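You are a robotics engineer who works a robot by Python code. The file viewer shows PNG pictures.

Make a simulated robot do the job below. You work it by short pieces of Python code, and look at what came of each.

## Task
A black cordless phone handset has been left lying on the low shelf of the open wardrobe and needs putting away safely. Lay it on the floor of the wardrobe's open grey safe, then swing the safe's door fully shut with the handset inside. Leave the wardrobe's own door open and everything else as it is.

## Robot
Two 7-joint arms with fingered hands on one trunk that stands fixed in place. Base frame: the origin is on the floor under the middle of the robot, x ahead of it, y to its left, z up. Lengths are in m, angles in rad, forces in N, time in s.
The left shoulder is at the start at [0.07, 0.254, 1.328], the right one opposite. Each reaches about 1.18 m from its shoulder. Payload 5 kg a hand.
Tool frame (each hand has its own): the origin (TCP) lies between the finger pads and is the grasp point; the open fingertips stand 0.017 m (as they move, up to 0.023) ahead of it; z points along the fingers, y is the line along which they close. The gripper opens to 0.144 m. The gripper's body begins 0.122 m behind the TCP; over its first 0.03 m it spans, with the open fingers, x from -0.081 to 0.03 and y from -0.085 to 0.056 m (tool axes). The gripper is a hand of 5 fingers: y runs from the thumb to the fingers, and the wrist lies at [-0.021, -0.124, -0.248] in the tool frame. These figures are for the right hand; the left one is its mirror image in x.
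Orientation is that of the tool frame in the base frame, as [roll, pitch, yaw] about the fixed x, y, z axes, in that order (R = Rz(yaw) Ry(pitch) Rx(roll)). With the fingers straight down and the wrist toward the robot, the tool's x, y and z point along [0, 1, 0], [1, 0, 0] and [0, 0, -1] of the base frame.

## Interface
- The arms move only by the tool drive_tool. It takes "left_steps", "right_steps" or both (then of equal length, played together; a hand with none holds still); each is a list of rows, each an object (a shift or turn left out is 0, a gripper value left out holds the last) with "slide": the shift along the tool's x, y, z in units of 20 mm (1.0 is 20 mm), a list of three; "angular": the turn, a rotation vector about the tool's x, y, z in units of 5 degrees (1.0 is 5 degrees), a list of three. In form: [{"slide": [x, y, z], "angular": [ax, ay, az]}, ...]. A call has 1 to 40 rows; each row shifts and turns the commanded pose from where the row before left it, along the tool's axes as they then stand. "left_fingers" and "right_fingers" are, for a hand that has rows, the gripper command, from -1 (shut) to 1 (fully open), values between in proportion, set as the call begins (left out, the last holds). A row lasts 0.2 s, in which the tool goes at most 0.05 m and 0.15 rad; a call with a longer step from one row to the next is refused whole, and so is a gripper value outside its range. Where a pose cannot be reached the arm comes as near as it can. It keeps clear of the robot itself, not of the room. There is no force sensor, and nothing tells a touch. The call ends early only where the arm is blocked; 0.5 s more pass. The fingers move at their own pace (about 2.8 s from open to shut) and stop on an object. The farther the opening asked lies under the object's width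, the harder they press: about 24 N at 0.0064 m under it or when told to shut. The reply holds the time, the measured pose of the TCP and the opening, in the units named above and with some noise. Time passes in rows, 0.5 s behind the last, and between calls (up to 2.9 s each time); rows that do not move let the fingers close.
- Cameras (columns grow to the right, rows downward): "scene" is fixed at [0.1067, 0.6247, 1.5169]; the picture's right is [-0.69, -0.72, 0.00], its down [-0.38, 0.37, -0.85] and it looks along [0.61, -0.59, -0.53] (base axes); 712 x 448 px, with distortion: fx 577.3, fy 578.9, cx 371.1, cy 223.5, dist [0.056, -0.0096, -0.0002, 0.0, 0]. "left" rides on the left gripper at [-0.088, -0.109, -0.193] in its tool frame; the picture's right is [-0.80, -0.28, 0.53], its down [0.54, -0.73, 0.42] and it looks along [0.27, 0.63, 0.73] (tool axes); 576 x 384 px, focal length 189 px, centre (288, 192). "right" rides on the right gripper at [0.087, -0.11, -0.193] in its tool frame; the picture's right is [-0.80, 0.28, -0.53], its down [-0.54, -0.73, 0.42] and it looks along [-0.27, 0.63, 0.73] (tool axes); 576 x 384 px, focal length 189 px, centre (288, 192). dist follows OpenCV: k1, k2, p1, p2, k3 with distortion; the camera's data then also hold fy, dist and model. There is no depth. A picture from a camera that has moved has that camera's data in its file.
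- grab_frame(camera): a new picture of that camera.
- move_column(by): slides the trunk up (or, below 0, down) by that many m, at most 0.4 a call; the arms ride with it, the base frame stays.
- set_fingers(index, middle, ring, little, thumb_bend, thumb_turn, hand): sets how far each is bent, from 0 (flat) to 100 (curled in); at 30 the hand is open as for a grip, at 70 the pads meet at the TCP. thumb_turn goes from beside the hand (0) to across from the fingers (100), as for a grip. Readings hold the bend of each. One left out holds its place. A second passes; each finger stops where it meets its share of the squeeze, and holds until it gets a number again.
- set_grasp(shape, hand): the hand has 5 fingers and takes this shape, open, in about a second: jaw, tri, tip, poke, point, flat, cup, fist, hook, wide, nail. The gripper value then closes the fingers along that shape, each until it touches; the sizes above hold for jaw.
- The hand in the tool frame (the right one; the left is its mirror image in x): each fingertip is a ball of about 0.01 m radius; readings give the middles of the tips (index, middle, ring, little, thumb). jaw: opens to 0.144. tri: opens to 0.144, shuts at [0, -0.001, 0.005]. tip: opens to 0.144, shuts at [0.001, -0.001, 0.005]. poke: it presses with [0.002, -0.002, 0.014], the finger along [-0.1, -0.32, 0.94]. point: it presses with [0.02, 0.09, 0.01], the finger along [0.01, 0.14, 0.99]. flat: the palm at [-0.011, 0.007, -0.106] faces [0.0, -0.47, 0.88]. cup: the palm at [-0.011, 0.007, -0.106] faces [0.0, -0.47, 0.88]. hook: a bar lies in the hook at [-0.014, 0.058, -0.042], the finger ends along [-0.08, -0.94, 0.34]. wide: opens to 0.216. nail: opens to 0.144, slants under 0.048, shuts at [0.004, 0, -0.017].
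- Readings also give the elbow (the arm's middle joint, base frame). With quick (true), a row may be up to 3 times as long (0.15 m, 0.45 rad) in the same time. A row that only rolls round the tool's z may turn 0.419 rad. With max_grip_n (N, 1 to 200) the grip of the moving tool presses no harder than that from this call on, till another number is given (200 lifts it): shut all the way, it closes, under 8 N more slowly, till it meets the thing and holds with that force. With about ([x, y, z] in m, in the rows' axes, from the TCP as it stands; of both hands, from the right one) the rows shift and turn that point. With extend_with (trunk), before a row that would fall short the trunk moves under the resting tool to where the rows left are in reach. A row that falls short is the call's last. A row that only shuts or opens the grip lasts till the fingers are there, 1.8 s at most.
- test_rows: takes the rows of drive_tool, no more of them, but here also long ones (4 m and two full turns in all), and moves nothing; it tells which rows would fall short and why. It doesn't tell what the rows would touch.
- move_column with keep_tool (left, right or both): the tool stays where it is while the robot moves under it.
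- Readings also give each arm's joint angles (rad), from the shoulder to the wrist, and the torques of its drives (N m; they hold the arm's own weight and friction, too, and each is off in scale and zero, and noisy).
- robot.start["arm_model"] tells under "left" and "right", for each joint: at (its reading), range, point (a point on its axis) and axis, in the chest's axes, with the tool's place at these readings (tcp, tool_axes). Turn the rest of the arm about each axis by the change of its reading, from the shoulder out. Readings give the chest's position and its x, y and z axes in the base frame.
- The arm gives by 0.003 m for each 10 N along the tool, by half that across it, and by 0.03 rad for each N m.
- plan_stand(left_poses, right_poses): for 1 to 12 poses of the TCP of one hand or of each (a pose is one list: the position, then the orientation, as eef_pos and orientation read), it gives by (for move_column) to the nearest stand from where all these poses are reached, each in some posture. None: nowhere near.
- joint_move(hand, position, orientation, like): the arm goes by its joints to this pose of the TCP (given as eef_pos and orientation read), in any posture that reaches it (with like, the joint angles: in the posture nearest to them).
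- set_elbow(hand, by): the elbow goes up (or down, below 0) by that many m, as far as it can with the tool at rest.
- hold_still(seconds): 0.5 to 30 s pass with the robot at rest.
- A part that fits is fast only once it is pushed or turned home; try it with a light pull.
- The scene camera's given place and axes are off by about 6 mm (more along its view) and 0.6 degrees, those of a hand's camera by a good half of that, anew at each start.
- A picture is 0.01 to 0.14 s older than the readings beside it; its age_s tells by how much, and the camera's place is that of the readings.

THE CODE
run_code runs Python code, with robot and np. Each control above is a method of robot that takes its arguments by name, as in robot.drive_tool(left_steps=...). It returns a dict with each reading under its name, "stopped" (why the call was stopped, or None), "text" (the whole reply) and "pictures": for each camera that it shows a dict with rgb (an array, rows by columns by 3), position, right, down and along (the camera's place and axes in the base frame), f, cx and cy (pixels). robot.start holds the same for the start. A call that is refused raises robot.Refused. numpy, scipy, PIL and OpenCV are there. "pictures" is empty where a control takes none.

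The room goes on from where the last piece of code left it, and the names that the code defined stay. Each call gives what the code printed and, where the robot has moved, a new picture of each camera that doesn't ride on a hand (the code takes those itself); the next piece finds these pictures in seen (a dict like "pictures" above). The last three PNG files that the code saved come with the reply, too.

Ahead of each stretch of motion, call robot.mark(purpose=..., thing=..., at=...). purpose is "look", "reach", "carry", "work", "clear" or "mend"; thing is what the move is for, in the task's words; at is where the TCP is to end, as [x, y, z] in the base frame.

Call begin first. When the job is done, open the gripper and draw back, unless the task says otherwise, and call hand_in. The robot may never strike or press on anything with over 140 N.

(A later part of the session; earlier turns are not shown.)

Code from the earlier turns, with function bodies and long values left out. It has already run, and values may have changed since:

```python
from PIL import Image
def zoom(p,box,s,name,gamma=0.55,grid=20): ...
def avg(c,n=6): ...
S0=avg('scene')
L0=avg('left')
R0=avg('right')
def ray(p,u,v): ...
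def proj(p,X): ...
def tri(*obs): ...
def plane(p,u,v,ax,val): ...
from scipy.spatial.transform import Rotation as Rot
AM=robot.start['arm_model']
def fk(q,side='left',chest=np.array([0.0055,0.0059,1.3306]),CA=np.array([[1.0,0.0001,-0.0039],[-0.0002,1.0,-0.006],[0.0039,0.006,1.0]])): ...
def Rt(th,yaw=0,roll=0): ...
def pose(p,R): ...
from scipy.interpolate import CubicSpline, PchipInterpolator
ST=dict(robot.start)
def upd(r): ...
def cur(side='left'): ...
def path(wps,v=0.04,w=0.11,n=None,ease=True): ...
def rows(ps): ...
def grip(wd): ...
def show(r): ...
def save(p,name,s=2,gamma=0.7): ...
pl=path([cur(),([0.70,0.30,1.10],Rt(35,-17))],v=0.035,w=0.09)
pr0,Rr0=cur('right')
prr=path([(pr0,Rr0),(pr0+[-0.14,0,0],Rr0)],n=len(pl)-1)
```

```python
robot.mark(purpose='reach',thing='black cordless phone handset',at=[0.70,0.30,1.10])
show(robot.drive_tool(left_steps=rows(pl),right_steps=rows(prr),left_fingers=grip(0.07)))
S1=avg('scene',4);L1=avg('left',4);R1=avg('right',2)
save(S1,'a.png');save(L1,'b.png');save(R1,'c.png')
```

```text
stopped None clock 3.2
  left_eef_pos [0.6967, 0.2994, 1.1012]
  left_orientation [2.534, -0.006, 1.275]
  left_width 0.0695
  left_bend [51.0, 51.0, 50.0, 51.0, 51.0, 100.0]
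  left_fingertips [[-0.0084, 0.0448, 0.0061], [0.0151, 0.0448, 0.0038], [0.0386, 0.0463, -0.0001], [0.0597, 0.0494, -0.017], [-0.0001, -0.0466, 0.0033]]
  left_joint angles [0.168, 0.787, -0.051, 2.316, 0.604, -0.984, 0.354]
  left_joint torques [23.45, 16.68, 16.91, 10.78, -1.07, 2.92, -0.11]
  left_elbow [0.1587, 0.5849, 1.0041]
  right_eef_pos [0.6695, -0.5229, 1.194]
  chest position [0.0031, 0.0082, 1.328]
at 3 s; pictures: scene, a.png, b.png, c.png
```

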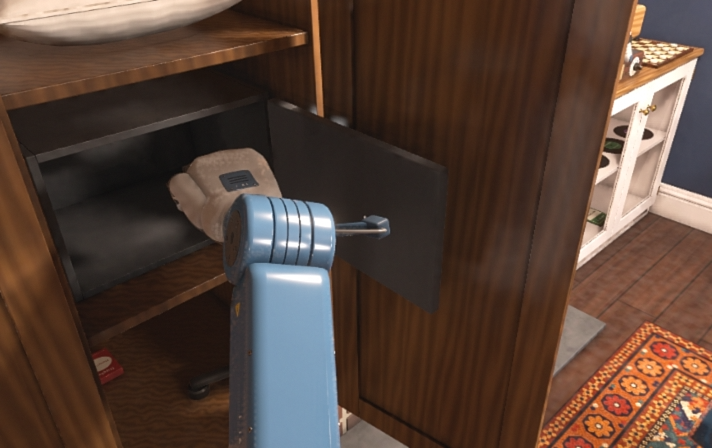

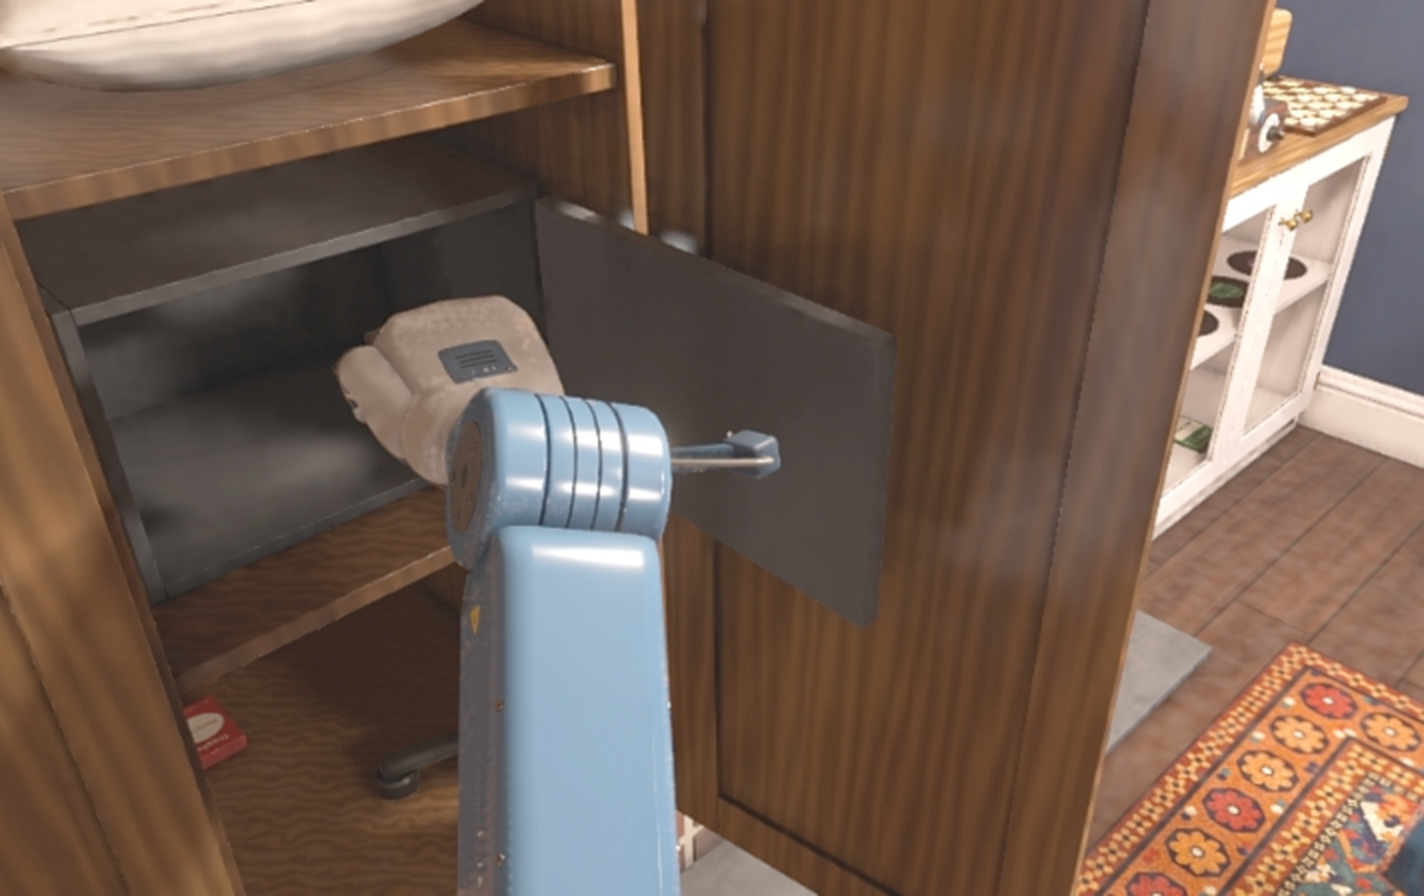

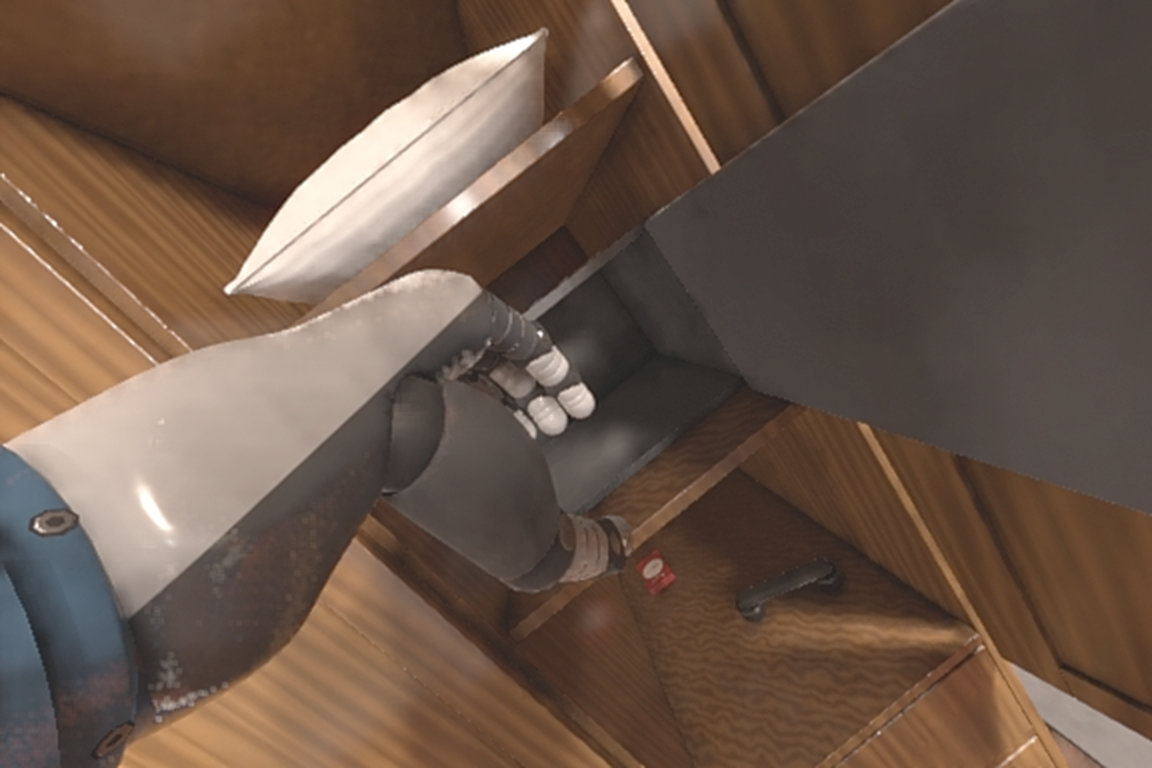

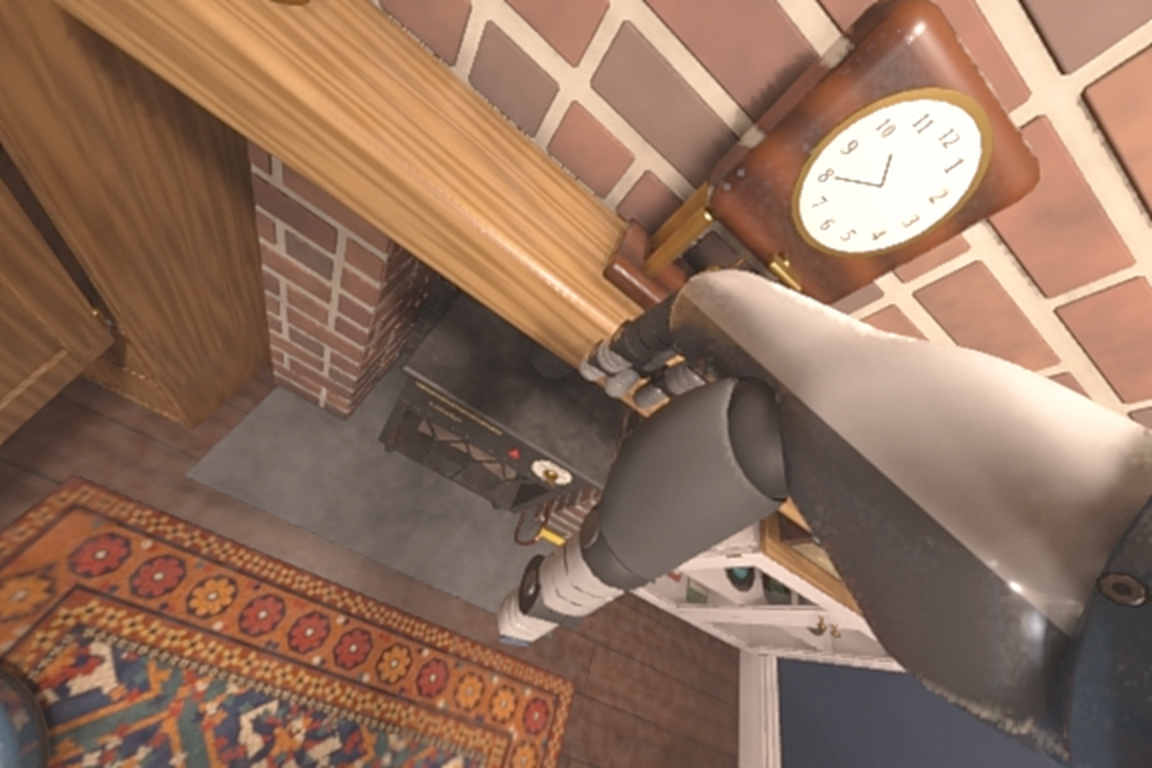

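```python
def edge_y(obs):
    # line parallel to y: find x,z from pixels in several views
    A=[];b=[]
    for p,u,v in obs:
        o,d=ray(p,u,v);n=np.array([-d[2],d[0]]);n/=np.linalg.norm(n);A.append(n);b.append(n@o[[0,2]])
    A=np.array(A);b=np.array(b);s=np.linalg.lstsq(A,b,rcond=None)[0];return s.round(4),(A@s-b).round(4)
print('mantel',edge_y([(R0,0,81),(R0,250,225),(R1,35,0),(R1,290,183)]))
zoom(L1,(330,250,500,350),8,'a.png',grid=10)
zoom(L1,(240,20,420,280),5,'b.png',grid=10)
zoom(S1,(0,60,300,350),4,'c.png')
```

```text
mantel (array([0.8459, 1.083 ]), array([ 0.001 , -0.0011, -0.0022,  0.0023]))
at 3 s; pictures: a.png, b.png, c.png
```

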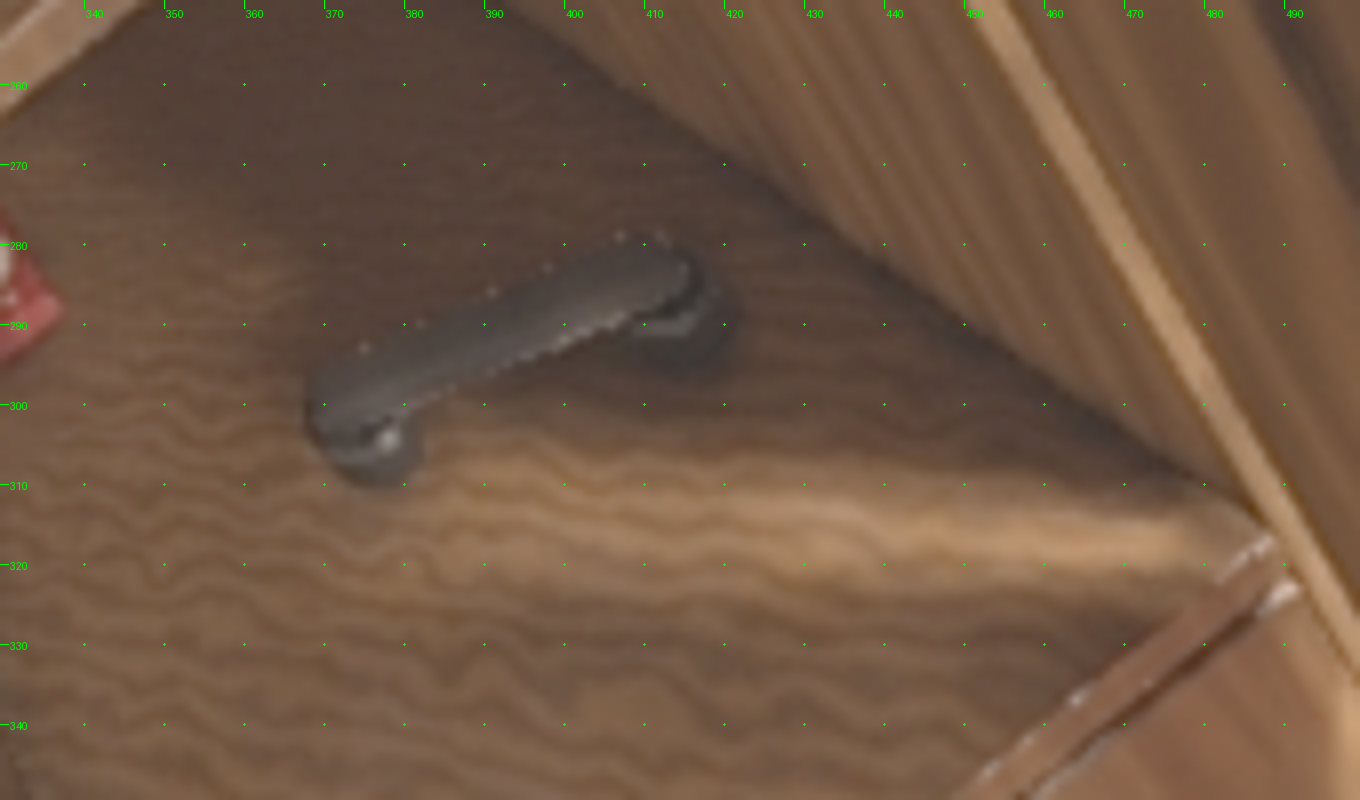

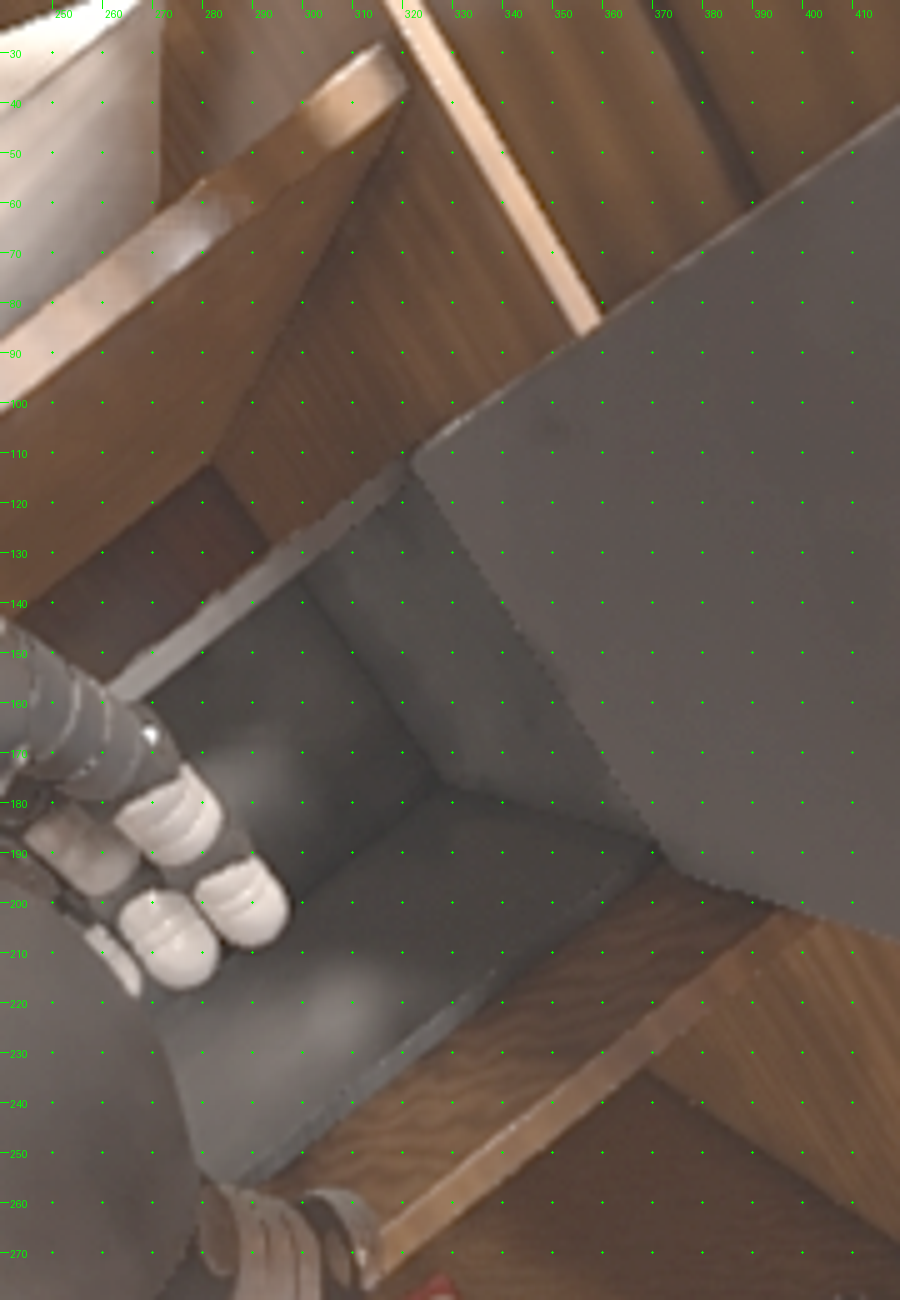

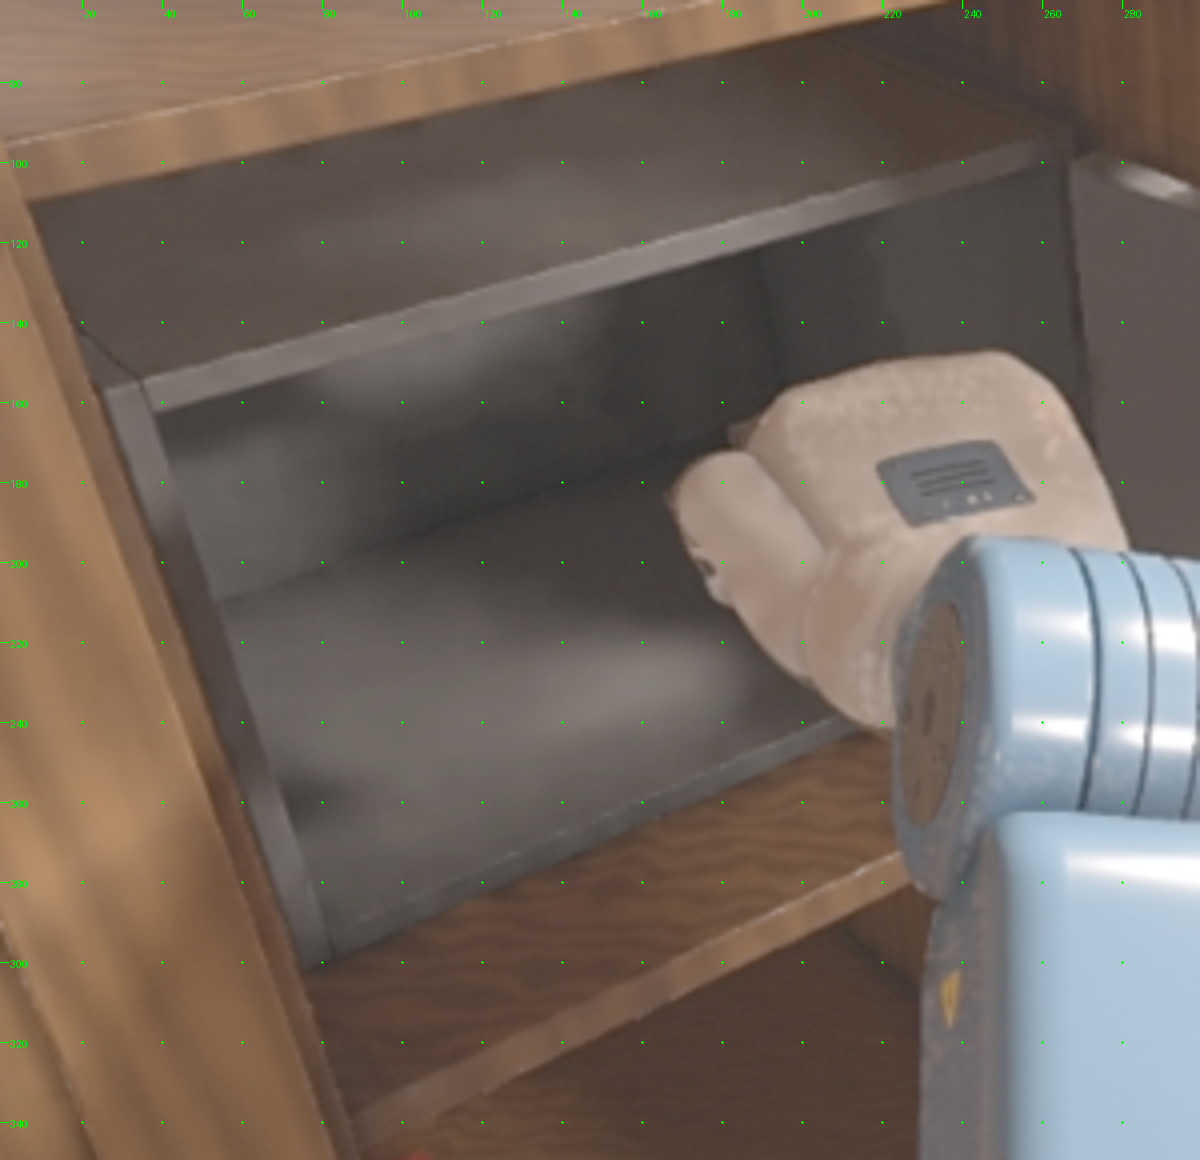

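```python
robot.mark(purpose='reach',thing='black cordless phone handset',at=[0.70,0.30,0.70])
show(robot.move_column(by=-0.4))
print(ST['trunk travel left (down, up)'],ST['chest axes'])
S2=avg('scene',4);L2=avg('left',6)
save(L2,'b.png')
```

```text
stopped None clock 8.8
  left_eef_pos [0.6978, 0.2992, 0.6994]
  left_orientation [2.532, -0.004, 1.272]
  left_width 0.0695
  left_bend [51.0, 51.0, 50.0, 51.0, 51.0, 100.0]
  left_fingertips [[-0.0084, 0.0448, 0.0061], [0.0151, 0.0448, 0.0038], [0.0386, 0.0463, -0.0001], [0.0597, 0.0494, -0.017], [-0.0001, -0.0466, 0.0033]]
  left_joint angles [0.159, 0.787, -0.047, 2.309, 0.607, -0.974, 0.346]
  left_joint torques [23.61, 16.66, 16.32, 10.76, -1.0, 2.94, -0.09]
  left_elbow [0.159, 0.5834, 0.6067]
  right_eef_pos [0.6674, -0.5243, 0.7947]
  chest position [0.0035, 0.0058, 0.9318]
[-0.025, 0.915] [[1.0, 0.0, -0.0027], [-0.0001, 1.0, -0.0065], [0.0027, 0.0065, 1.0]]
at 9 s; pictures: scene, b.png
```

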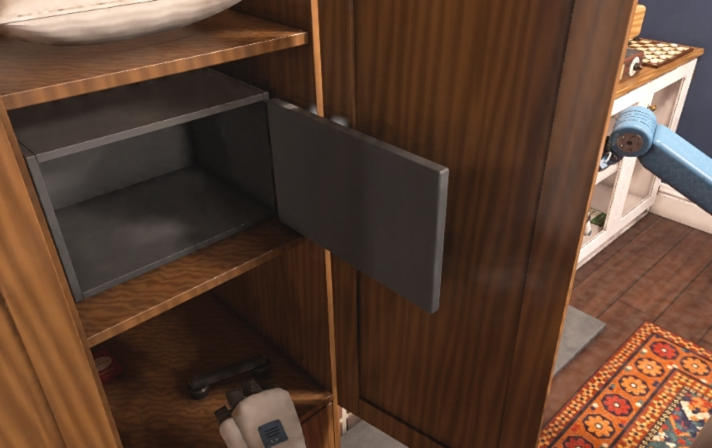

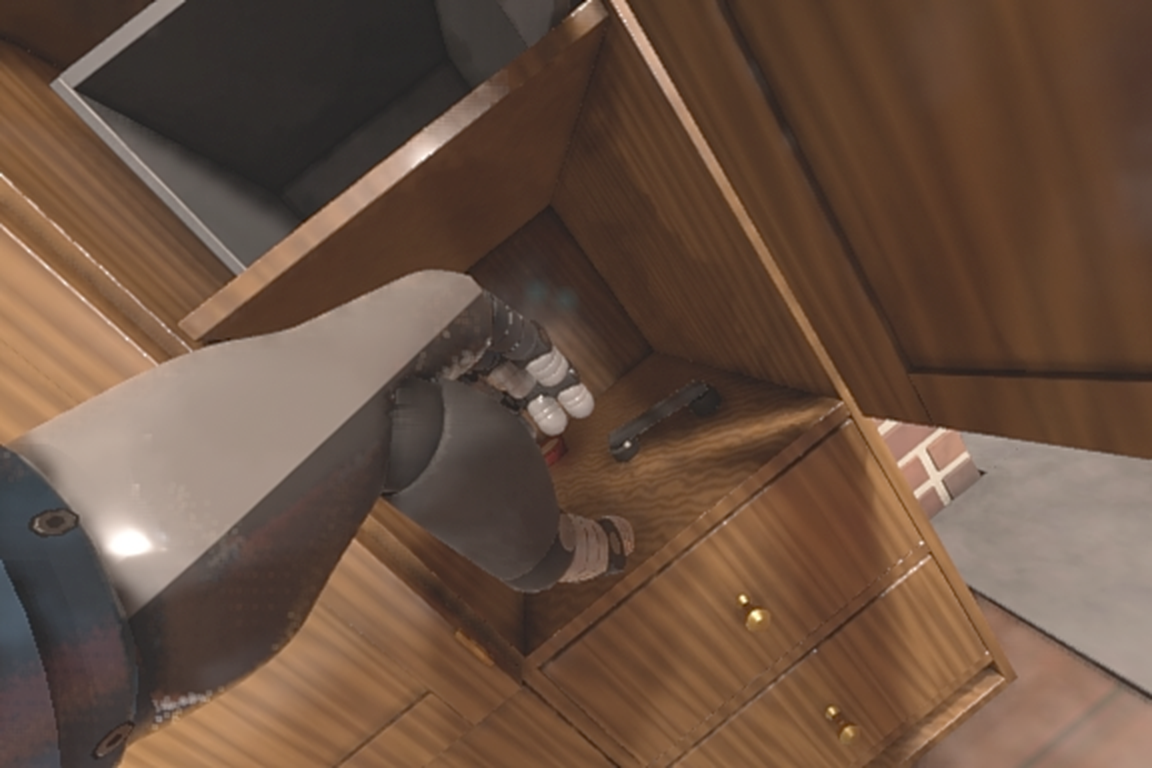

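```python
zoom(L2,(295,180,375,240),14,'a.png',grid=10)
zoom(S2,(0,60,300,350),4,'c.png')
zoom(L2,(10,0,330,185),4,'b.png')
```

```text
at 9 s; pictures: a.png, c.png, b.png
```

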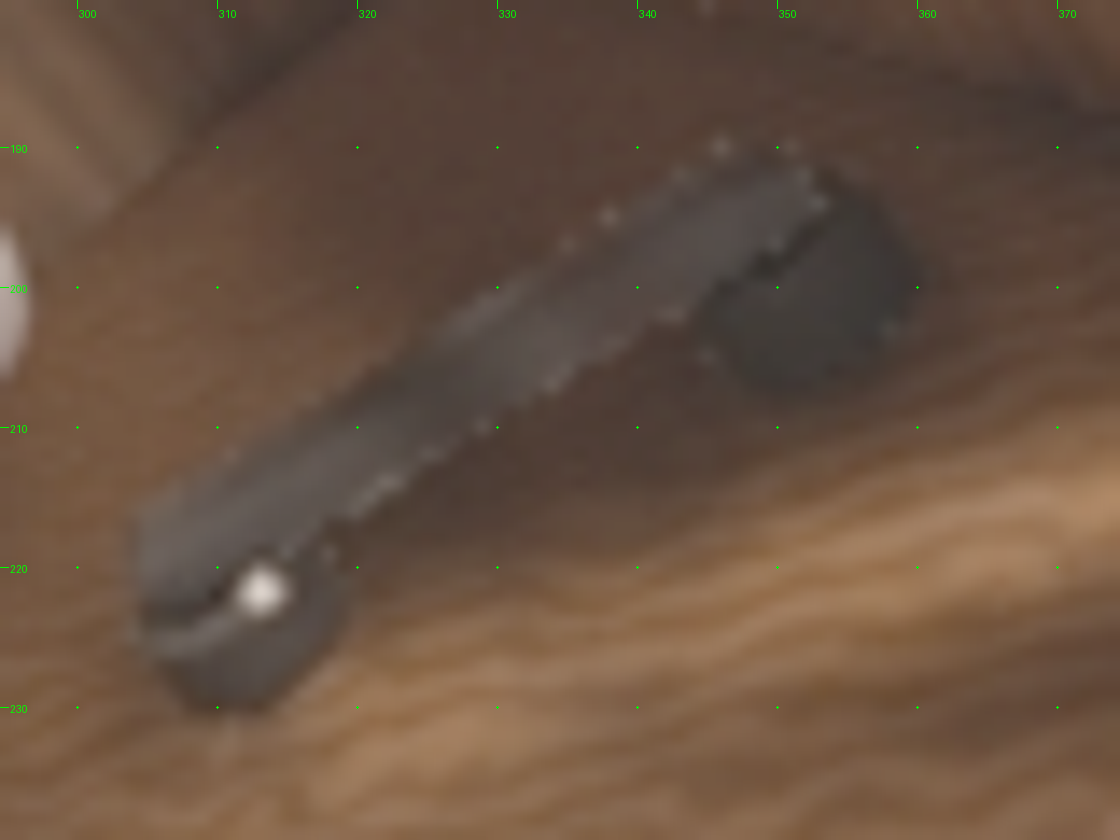

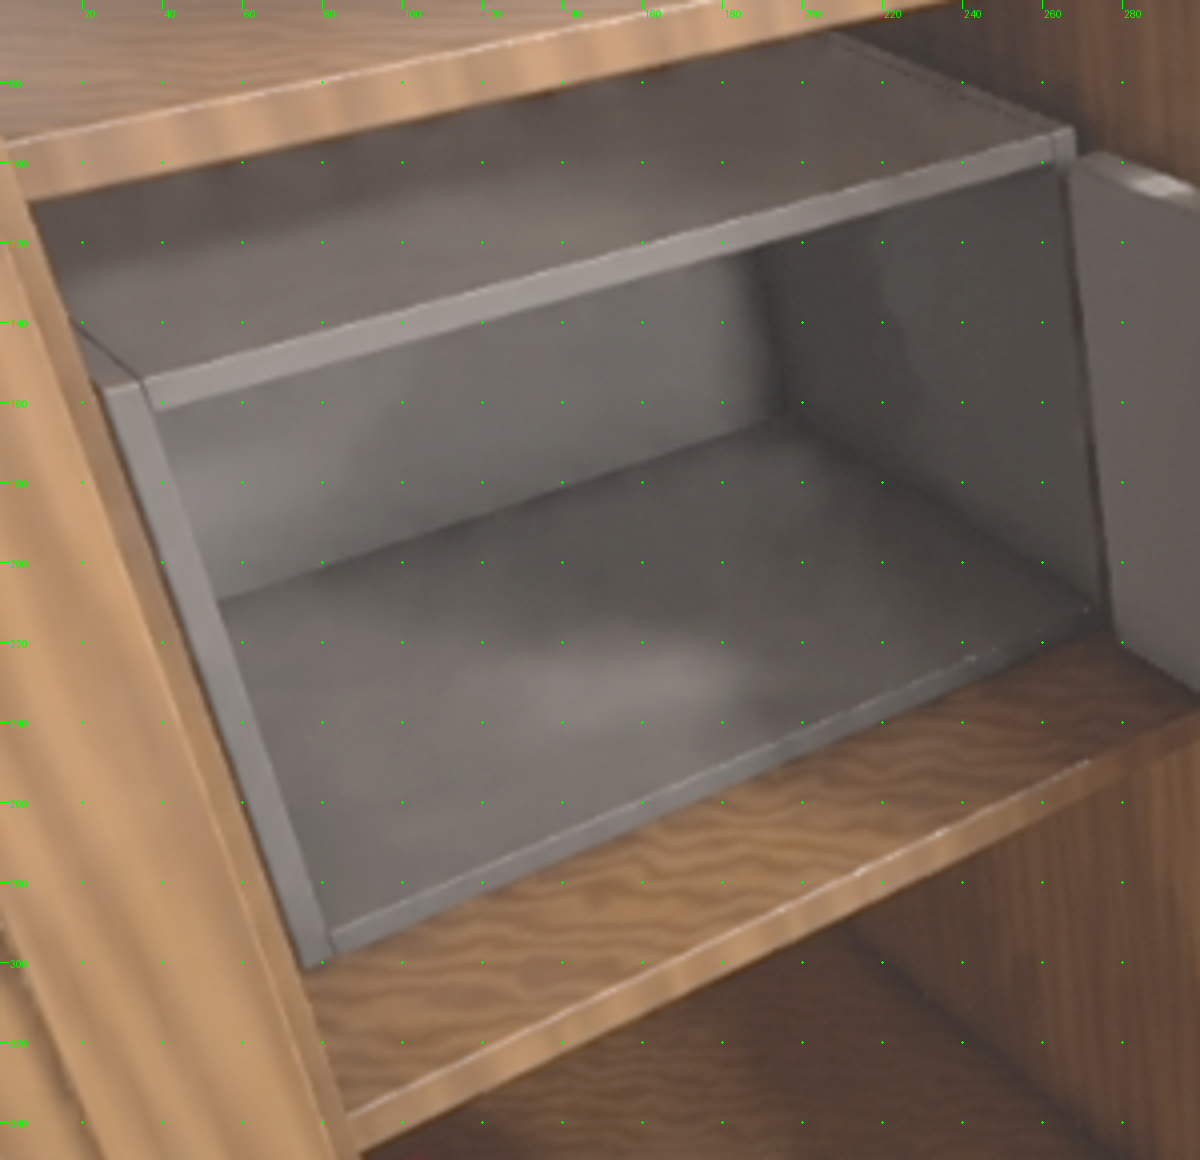

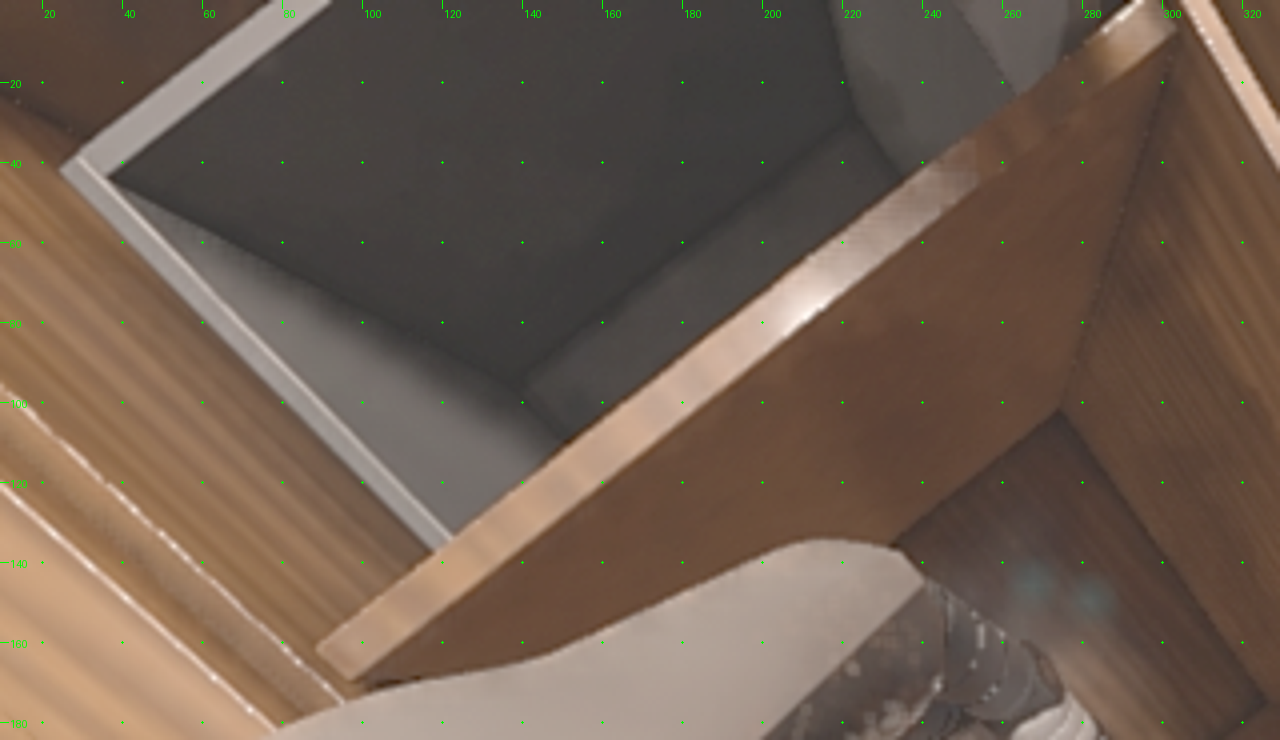

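```python
from scipy.optimize import least_squares
def corr(p,c):
    A=np.array([p['right'],p['down'],p['along']]).T
    U,_,Vt=np.linalg.svd(A);A=U@Vt
    B=A@Rot.from_rotvec(c[3:6]).as_matrix()
    q=dict(p);q['position']=p['position']+A@c[:3];q['right'],q['down'],q['along']=B.T
    return q
names=['xs','ysr','ysl','t','zs0','zs1','xb','xm','yw0','yw1','zl','xl','zu','ts','yaw']
g0=np.array([0.927,0.08,0.467,0.012,0.93,1.183,1.22,0.837,0.055,0.49,0.48,0.83,1.295,0.018,0.0])
OBS={'S':[('xs,ysl,zs1',25.5,157),('xs,ysl-t,zs1-t',38,162.3),('xs,ysr,zs1',268,91.5),('xs,ysr+t,zs1-t',263.5,99.5),('xs,ysl,zs0',76,301.5),('xs,ysl-t,zs0+t',82,293),('xs,ysr+t,zs0+t',273.5,211),('xb,ysr+t,zs0+t',196.5,163),('xm,yw0,zu',306,32),('xm,yw0,zu-ts',307,43),('xl,yw0,zl',331,394),('xm,yw1,zs0',86,339)],
'L0':[('xs,ysl,zs1',291,148),('xs,ysr,zs1',457,24),('xs,ysl,zs0',328.5,191.5),('xs,ysr+t,zs0+t',443,117),('xm,yw1,zs0',334.5,218),('xl,yw0,zl',463,202),('xl,yw1,zl',367,249),('xm,yw1,zu',262,150)],
'L1':[('xm,yw0,zu',316,28),('xm,yw0,zu-ts',321,37),('xb,ysr+t,zs0+t',328,176),('xs,ysr+t,zs0+t',369,187),('xl,yw0,zl',488.5,317),('xm,yw1,zs0',254.5,315.5)],
'L2':[('xs,ysl,zs1',24.5,41.5),('xs,ysl-t,zs1-t',36.5,43.5),('xb,ysl-t,zs1-t',140,95),('xb,ysr+t,zs1-t',223,29),('xm,yw1,zs0',88.5,161.5),('xm,yw1,zs0-ts',98,169.5),('xm,yw0,zs0-ts',304,6),('xl,yw0,zl',422,200),('xl,yw1,zl',263,329)]}
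CAM={'S':S2,'L0':L0,'L1':L1,'L2':L2}
def cams(x):
    n=len(names);cs=x[n:n+6];cl=x[n+6:n+12];out={};j=n+12
    for k in CAM:
        if k=='S': out[k]=corr(CAM[k],cs)
        else: out[k]=corr(CAM[k],cl+x[j:j+6]);j+=6
    return out
def res(x,pr=False):
    n=len(names);g=dict(zip(names,x[:n]));C=cams(x);r=[]
    Rz=Rot.from_euler('z',g['yaw']).as_matrix();c0=np.array([0.93,0.27,0])
    for k,ob in OBS.items():
        for e,u,v in ob:
            X=c0+Rz@(np.array(eval(e,{},g))-c0);d=proj(C[k],X)[0]-[u,v];r+=list(d/0.7)
            if pr: print(k,e,d.round(1))
    r+=list(x[n:n+3]/0.005)+list(x[n+3:n+6]/0.008)+list(x[n+6:n+9]/0.003)+list(x[n+9:n+12]/0.005)
    for j in range(n+12,len(x),6): r+=list(x[j:j+3]/0.0007)+list(x[j+3:j+6]/0.002)
    return np.array(r)
x0=np.r_[g0,np.zeros(12+18)]
sol=least_squares(res,x0,loss='soft_l1');res(sol.x,True)
G=dict(zip(names,sol.x[:len(names)].round(4)));print(G)
cov=np.linalg.inv(sol.jac.T@sol.jac);print(np.sqrt(np.diag(cov))[:len(names)].round(4))
CS=sol.x[15:21];CL=sol.x[21:27];print(CS.round(4),CL.round(4))
C=cams(sol.x)
p,R=cur();print(proj(C['L2'],p+np.array(ST['left_fingertips'])@R.T),proj(L2,p+np.array(ST['left_fingertips'])@R.T))
```

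```text
S xs,ysl,zs1 [ 0. -0.]
S xs,ysl-t,zs1-t [-0.   0.1]
S xs,ysr,zs1 [-0.4 -0. ]
S xs,ysr+t,zs1-t [-0.8  0.2]
S xs,ysl,zs0 [0.2 0.3]
S xs,ysl-t,zs0+t [ 0.1 -0.5]
S xs,ysr+t,zs0+t [ 1.  -0.5]
S xb,ysr+t,zs0+t [-0.6 -0.8]
S xm,yw0,zu [0.5 0.5]
S xm,yw0,zu-ts [0.1 0.1]
S xl,yw0,zl [0.4 0.3]
S xm,yw1,zs0 [-0.4 -0.1]
L0 xs,ysl,zs1 [-0.4  0.3]
L0 xs,ysr,zs1 [ 0.1 -0.1]
L0 xs,ysl,zs0 [ 0.2 -0. ]
L0 xs,ysr+t,zs0+t [-0.9  0.5]
L0 xm,yw1,zs0 [ 0.7 -0.5]
L0 xl,yw0,zl [0.1 0.2]
L0 xl,yw1,zl [1.4 0.4]
L0 xm,yw1,zu [-0.2 -0.5]
L1 xm,yw0,zu [-0.3 -0.1]
L1 xm,yw0,zu-ts [ 0.1 -0. ]
L1 xb,ysr+t,zs0+t [0.7 0. ]
L1 xs,ysr+t,zs0+t [1.8 0.6]
L1 xl,yw0,zl [-0.1 -0.7]
L1 xm,yw1,zs0 [0. 0.]
L2 xs,ysl,zs1 [ 0.4 -0.2]
L2 xs,ysl-t,zs1-t [-0.1 -0. ]
L2 xb,ysl-t,zs1-t [-1.4  0.8]
L2 xb,ysr+t,zs1-t [ 1.3 -0.7]
L2 xm,yw1,zs0 [0.1 0.1]
L2 xm,yw1,zs0-ts [-0.8  0. ]
L2 xm,yw0,zs0-ts [-0.1  0.4]
L2 xl,yw0,zl [-0.2  0.3]
L2 xl,yw1,zl [ 0.  -0.4]
{'xs': np.float64(0.9158), 'ysr': np.float64(0.0847), 'ysl': np.float64(0.4623), 't': np.float64(0.0115), 'zs0': np.float64(0.9502), 'zs1': np.float64(1.1906), 'xb': np.float64(1.2077), 'xm': np.float64(0.8239), 'yw0': np.float64(0.065), 'yw1': np.float64(0.4838), 'zl': np.float64(0.5235), 'xl': np.float64(0.8112), 'zu': np.float64(1.3002), 'ts': np.float64(0.0157), 'yaw': np.float64(-0.0051)}
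[0.0022 0.0037 0.0034 0.0005 0.0025 0.0024 0.0045 0.002  0.0036 0.0033
 0.0033 0.0027 0.0024 0.0008 0.0046]
[0.0018 0.0003 0.     0.0091 0.0024 0.0041] [-0.0004  0.0006 -0.0004 -0.0011  0.0006  0.0003]
[[290.08998835 202.95396384]
 [276.08099635 211.02077497]
 [261.64419051 217.61818115]
 [242.42633469 219.52906882]
 [306.83587699 269.44222532]] [[289.2229798  203.75633553]
 [275.19484935 211.81525555]
 [260.73368876 218.4056501 ]
 [241.4628602  220.31786006]
 [305.80947434 270.5320853 ]]
at 9 s; pictures: none, as the robot has not moved
```

```python
Sc=C['S'];
print('bar left',tri((Sc,197,382.5),(C['L1'],374,298.5),(C['L2'],309,218)))
print('bar right',tri((Sc,259,360.5),(C['L1'],410,284),(C['L2'],348,194.5)))
print('cup left',tri((Sc,198,391),(C['L1'],376,304),(C['L2'],311.5,223.5)))
print('cup right',tri((Sc,260,369.5),(C['L1'],414.5,290),(C['L2'],352,200.5)))
# silhouette fit: convex parts, support-function residuals
def cyl(c,r,z0,z1):
    a=np.linspace(0,2*np.pi,48,endpoint=False)
    return np.vstack([np.c_[c[0]+r*np.cos(a),c[1]+r*np.sin(a),np.full(48,z)] for z in (z0,z1)])
def hmodel(h):
    cx,cy,yaw,L,r,z0,hc,a,b,zb,Lb=h
    u=np.array([-np.sin(yaw),np.cos(yaw),0]);n=np.array([np.cos(yaw),np.sin(yaw),0]);c=np.array([cx,cy,0])
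    t=np.linspace(0,2*np.pi,36,endpoint=False)
    se=lambda x:np.sign(x)*np.abs(x)**0.7
    bar=np.vstack([c+s*Lb*u+np.outer(a*se(np.cos(t)),n)+np.outer(zb+b*se(np.sin(t)),[0,0,1]) for s in(-1,1)])
    return {'l':cyl(c+L*u,r,z0,z0+hc),'r':cyl(c-L*u,r,z0,z0+hc),'b':bar}
from scipy.spatial import ConvexHull
SIL={'S':{'b':[(200,373.5),(220,367),(245,358),(215,382),(230,376.5),(245,370.5)],'l':[(187.5,390),(190,397),(196,399.7),(203,398),(208,393.5),(209.3,388)],'r':[(250,373),(254,378),(260,379),(266,377),(270.7,370),(269,362)]},
'L1':{'b':[(375,292.5),(391,285.7),(405,279.5),(386,298.5),(396,294.2),(405,290.2)],'l':[(371,307.5),(376,310.5),(380.5,308.5),(382.5,304)],'r':[(410,294.5),(415,296.5),(420,294),(422,289),(419.5,284)]},
'L2':{'b':[(310,212),(323,204.5),(338,194.7),(322.5,214.5),(334,207.3),(342,202.7)],'l':[(304,225),(307,229),(311,230.5),(316,227.5),(319.3,222)],'r':[(345,205),(350,208),(356,206),(360.3,200),(357,194)]}}
def hres(h):
    M=hmodel(h);r=[]
    for k,d in SIL.items():
        for part,uvs in d.items():
            H=ConvexHull(proj(C[k],M[part])).equations
            r+=[np.max(H[:,:2]@np.array(uv)+H[:,2]) for uv in uvs]
    r+=[(h[5]-G['zl'])/0.004,(h[10]-h[3]-0.012)/0.002,(h[9]-h[8]-h[5]-h[6])/0.003]
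    return r
hs=least_squares(hres,[1.0,0.21,-0.3,0.07,0.023,0.5235,0.025,0.016,0.01,0.56,0.082],x_scale=0.01)
print(dict(zip('cx,cy,yaw,L,r,z0,hc,a,b,zb,Lb'.split(','),hs.x.round(4))),np.abs(hs.fun).max(),np.degrees(hs.x[2]))
```

```text
bar left (array([1.021 , 0.2669, 0.5543]), [0.0033, 0.0031, 0.0019])
bar right (array([0.9761, 0.1385, 0.5575]), [0.0005, 0.0005, 0.0003])
cup left (array([1.0126, 0.2725, 0.5389]), [0.0029, 0.0018, 0.002])
cup right (array([0.967 , 0.1419, 0.539 ]), [0.002, 0.0018, 0.0008])
{'cx': np.float64(0.9984), 'cy': np.float64(0.2046), 'yaw': np.float64(-0.328), 'L': np.float64(0.0693), 'r': np.float64(0.0227), 'z0': np.float64(0.5258), 'hc': np.float64(0.0221), 'a': np.float64(0.0135), 'b': np.float64(0.0109), 'zb': np.float64(0.5589), 'Lb': np.float64(0.0813)} 0.8864306699729241 -18.793382668083172
at 9 s; pictures: none, as the robot has not moved
```

```python
T1=(np.array([0.6967,0.2994,1.1012]),Rot.from_euler('xyz',[2.534,-0.006,1.275]).as_matrix())
T2=cur()
def intool(p,T):
    q=dict(p);q['position']=T[1].T@(p['position']-T[0])
    for k in ['right','down','along']: q[k]=T[1].T@p[k]
    return q
zoom(S2,(205,365,325,448),9,'a.png',grid=10)
zoom(S1,(160,135,400,290),5,'b.png',grid=10)
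```

```text
at 9 s; pictures: a.png, b.png
```

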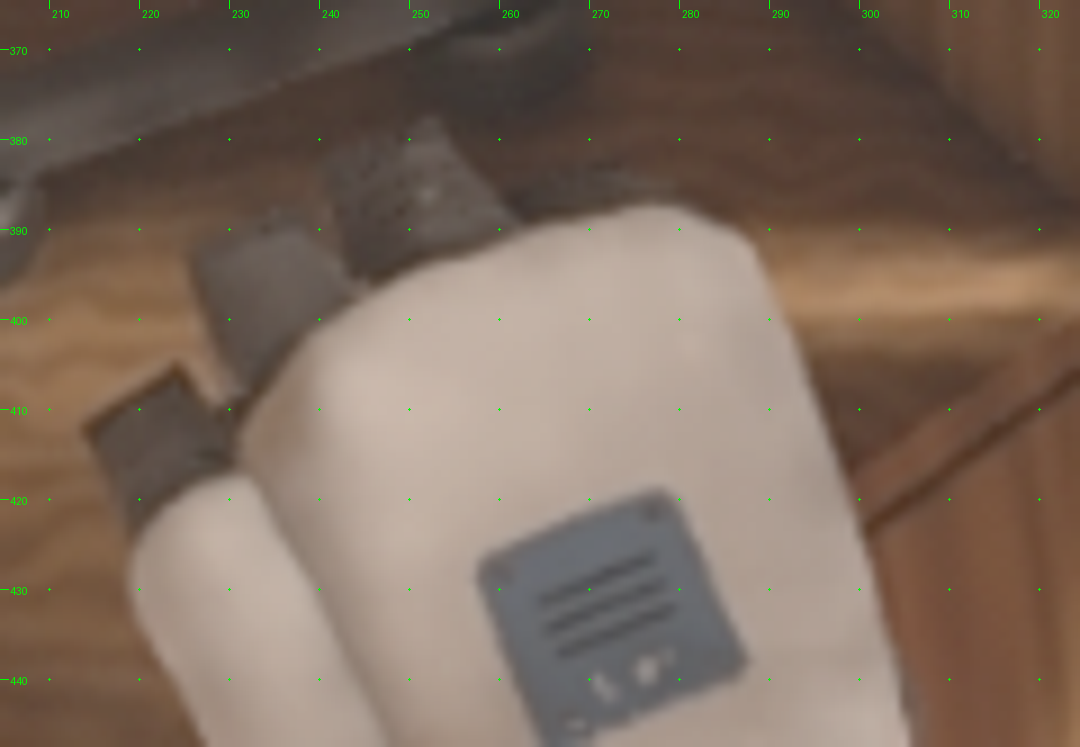

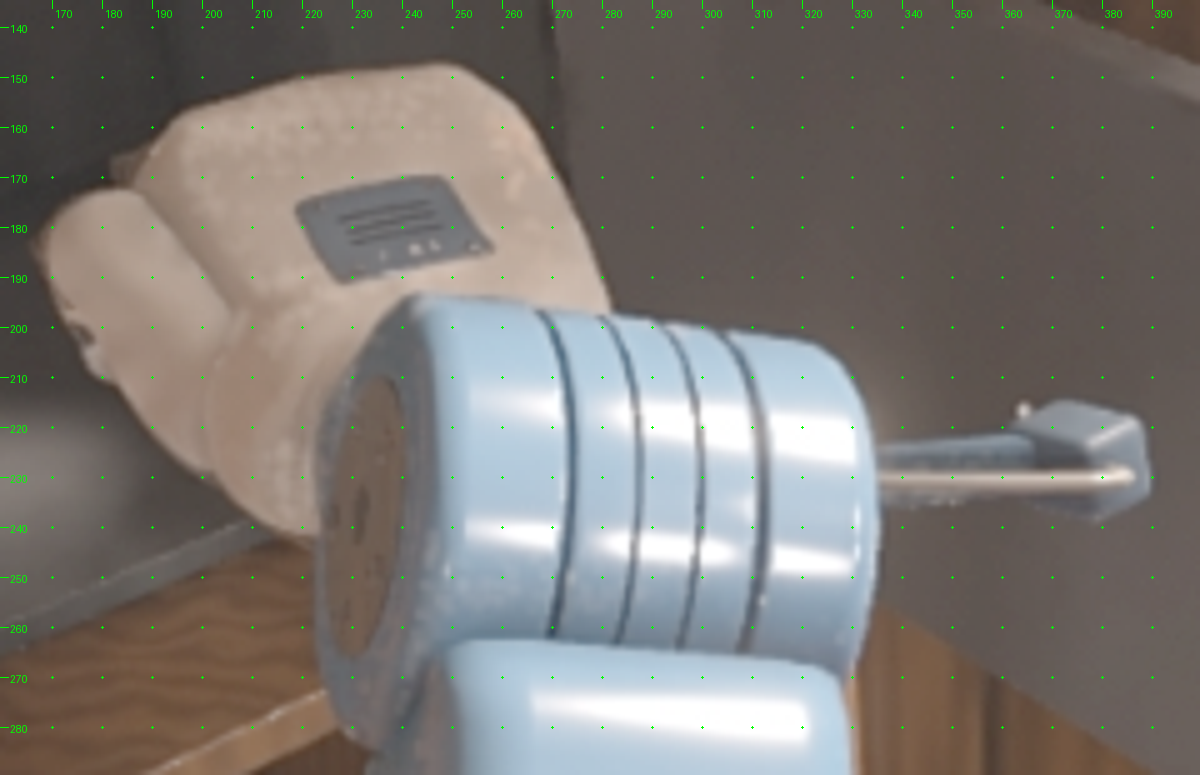

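```python
A1=intool(Sc,T1);A2=intool(Sc,T2)
hp={}
for k,a,b in [('plate fl',(218.5,175),(257.5,427)),('plate fr',(248,169.5),(278.5,418.7)),('plate br',(258.5,184.5),(287.7,438.5)),('knuckle',(222,149.5),(258,394)),('knuckle2',(249,147.5),(279,388))]:
    X,e=tri((A1,*a),(A2,*b));hp[k]=X;print(k,X,e,[(Rt(th)@X).round(3)[[0,2]] for th in (25,30,35)])
print(proj(Sc,T1[0]+T1[1]@np.array([0.021,-0.124,-0.248])),proj(Sc,T1[0]+T1[1]@np.array([-0.088,-0.109,-0.193])))
```

```text
plate fl [ 0.0302  0.0018 -0.1622] [0.0006, 0.0006] [array([-0.067,  0.148]), array([-0.08 ,  0.141]), array([-0.092,  0.134])]
plate fr [-0.0017  0.0019 -0.1611] [0.0002, 0.0002] [array([-0.066,  0.147]), array([-0.079,  0.14 ]), array([-0.091,  0.133])]
plate br [-0.0019 -0.0293 -0.1816] [0.0005, 0.0005] [array([-0.103,  0.152]), array([-0.116,  0.143]), array([-0.128,  0.132])]
knuckle [ 0.0119  0.0486 -0.1345] [0.0003, 0.0003] [array([-0.013,  0.142]), array([-0.025,  0.141]), array([-0.037,  0.138])]
knuckle2 [-0.0204  0.0468 -0.1309] [0.001, 0.001] [array([-0.013,  0.138]), array([-0.025,  0.137]), array([-0.037,  0.134])]
[[274.54959342 244.0605188 ]] [[363.29113995 226.56615819]]
at 9 s; pictures: none, as the robot has not moved
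```

```python
Rg=Rt(28,-18.8)
hc=np.array([0.998,0.2046,0.559])
pg=hc-0.005*Rg[:,0]+[0,0,0.002]
pre=pg-0.055*Rg[:,2]
pl=path([cur(),([0.86,0.245,0.665],Rt(31,-18)),(pre,Rg)],v=0.036)
t=robot.test_rows(left_steps=rows(pl+path([(pre,Rg),(pg,Rg)],v=0.02)[1:]))['text'];print(len(pl),t)
if t.startswith('every row is in reach'):
    robot.mark(purpose='reach',thing='black cordless phone handset',at=[float(x) for x in pg])
    show(robot.drive_tool(left_steps=rows(pl),left_fingers=grip(0.057)))
    L3=avg('left',6);save(L3,'b.png')
    zoom(L3,(220,170,400,310),7,'a.png',grid=10)
    print(pre)
```

```text
12 every row is in reach
left fingertips at the last pose, as now bent (base frame): [[1.033, 0.179, 0.578], [1.04, 0.201, 0.579], [1.047, 0.224, 0.584], [1.048, 0.246, 0.6], [0.959, 0.213, 0.537]]
stopped None clock 12.3
  left_eef_pos [0.9711, 0.2083, 0.6113]
  left_orientation [2.656, 0.003, 1.246]
  left_width 0.0576
  left_bend [54.0, 54.0, 54.0, 54.0, 53.0, 100.0]
  left_fingertips [[-0.0083, 0.0381, 0.006], [0.0154, 0.0385, 0.0047], [0.0391, 0.0388, 0.0002], [0.0609, 0.0416, -0.0174], [-0.0004, -0.0391, 0.0037]]
  left_joint angles [0.723, 0.438, -0.459, 1.494, 0.574, -0.852, 0.105]
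  left_joint torques [45.55, 5.59, 15.92, 15.44, -0.25, 3.13, -0.13]
  left_elbow [0.3782, 0.4372, 0.6277]
  right_eef_pos [0.6667, -0.5226, 0.7949]
  chest position [0.0024, 0.0061, 0.9306]
[0.9719453  0.20818796 0.60956212]
at 12 s; pictures: scene, b.png, a.png
```

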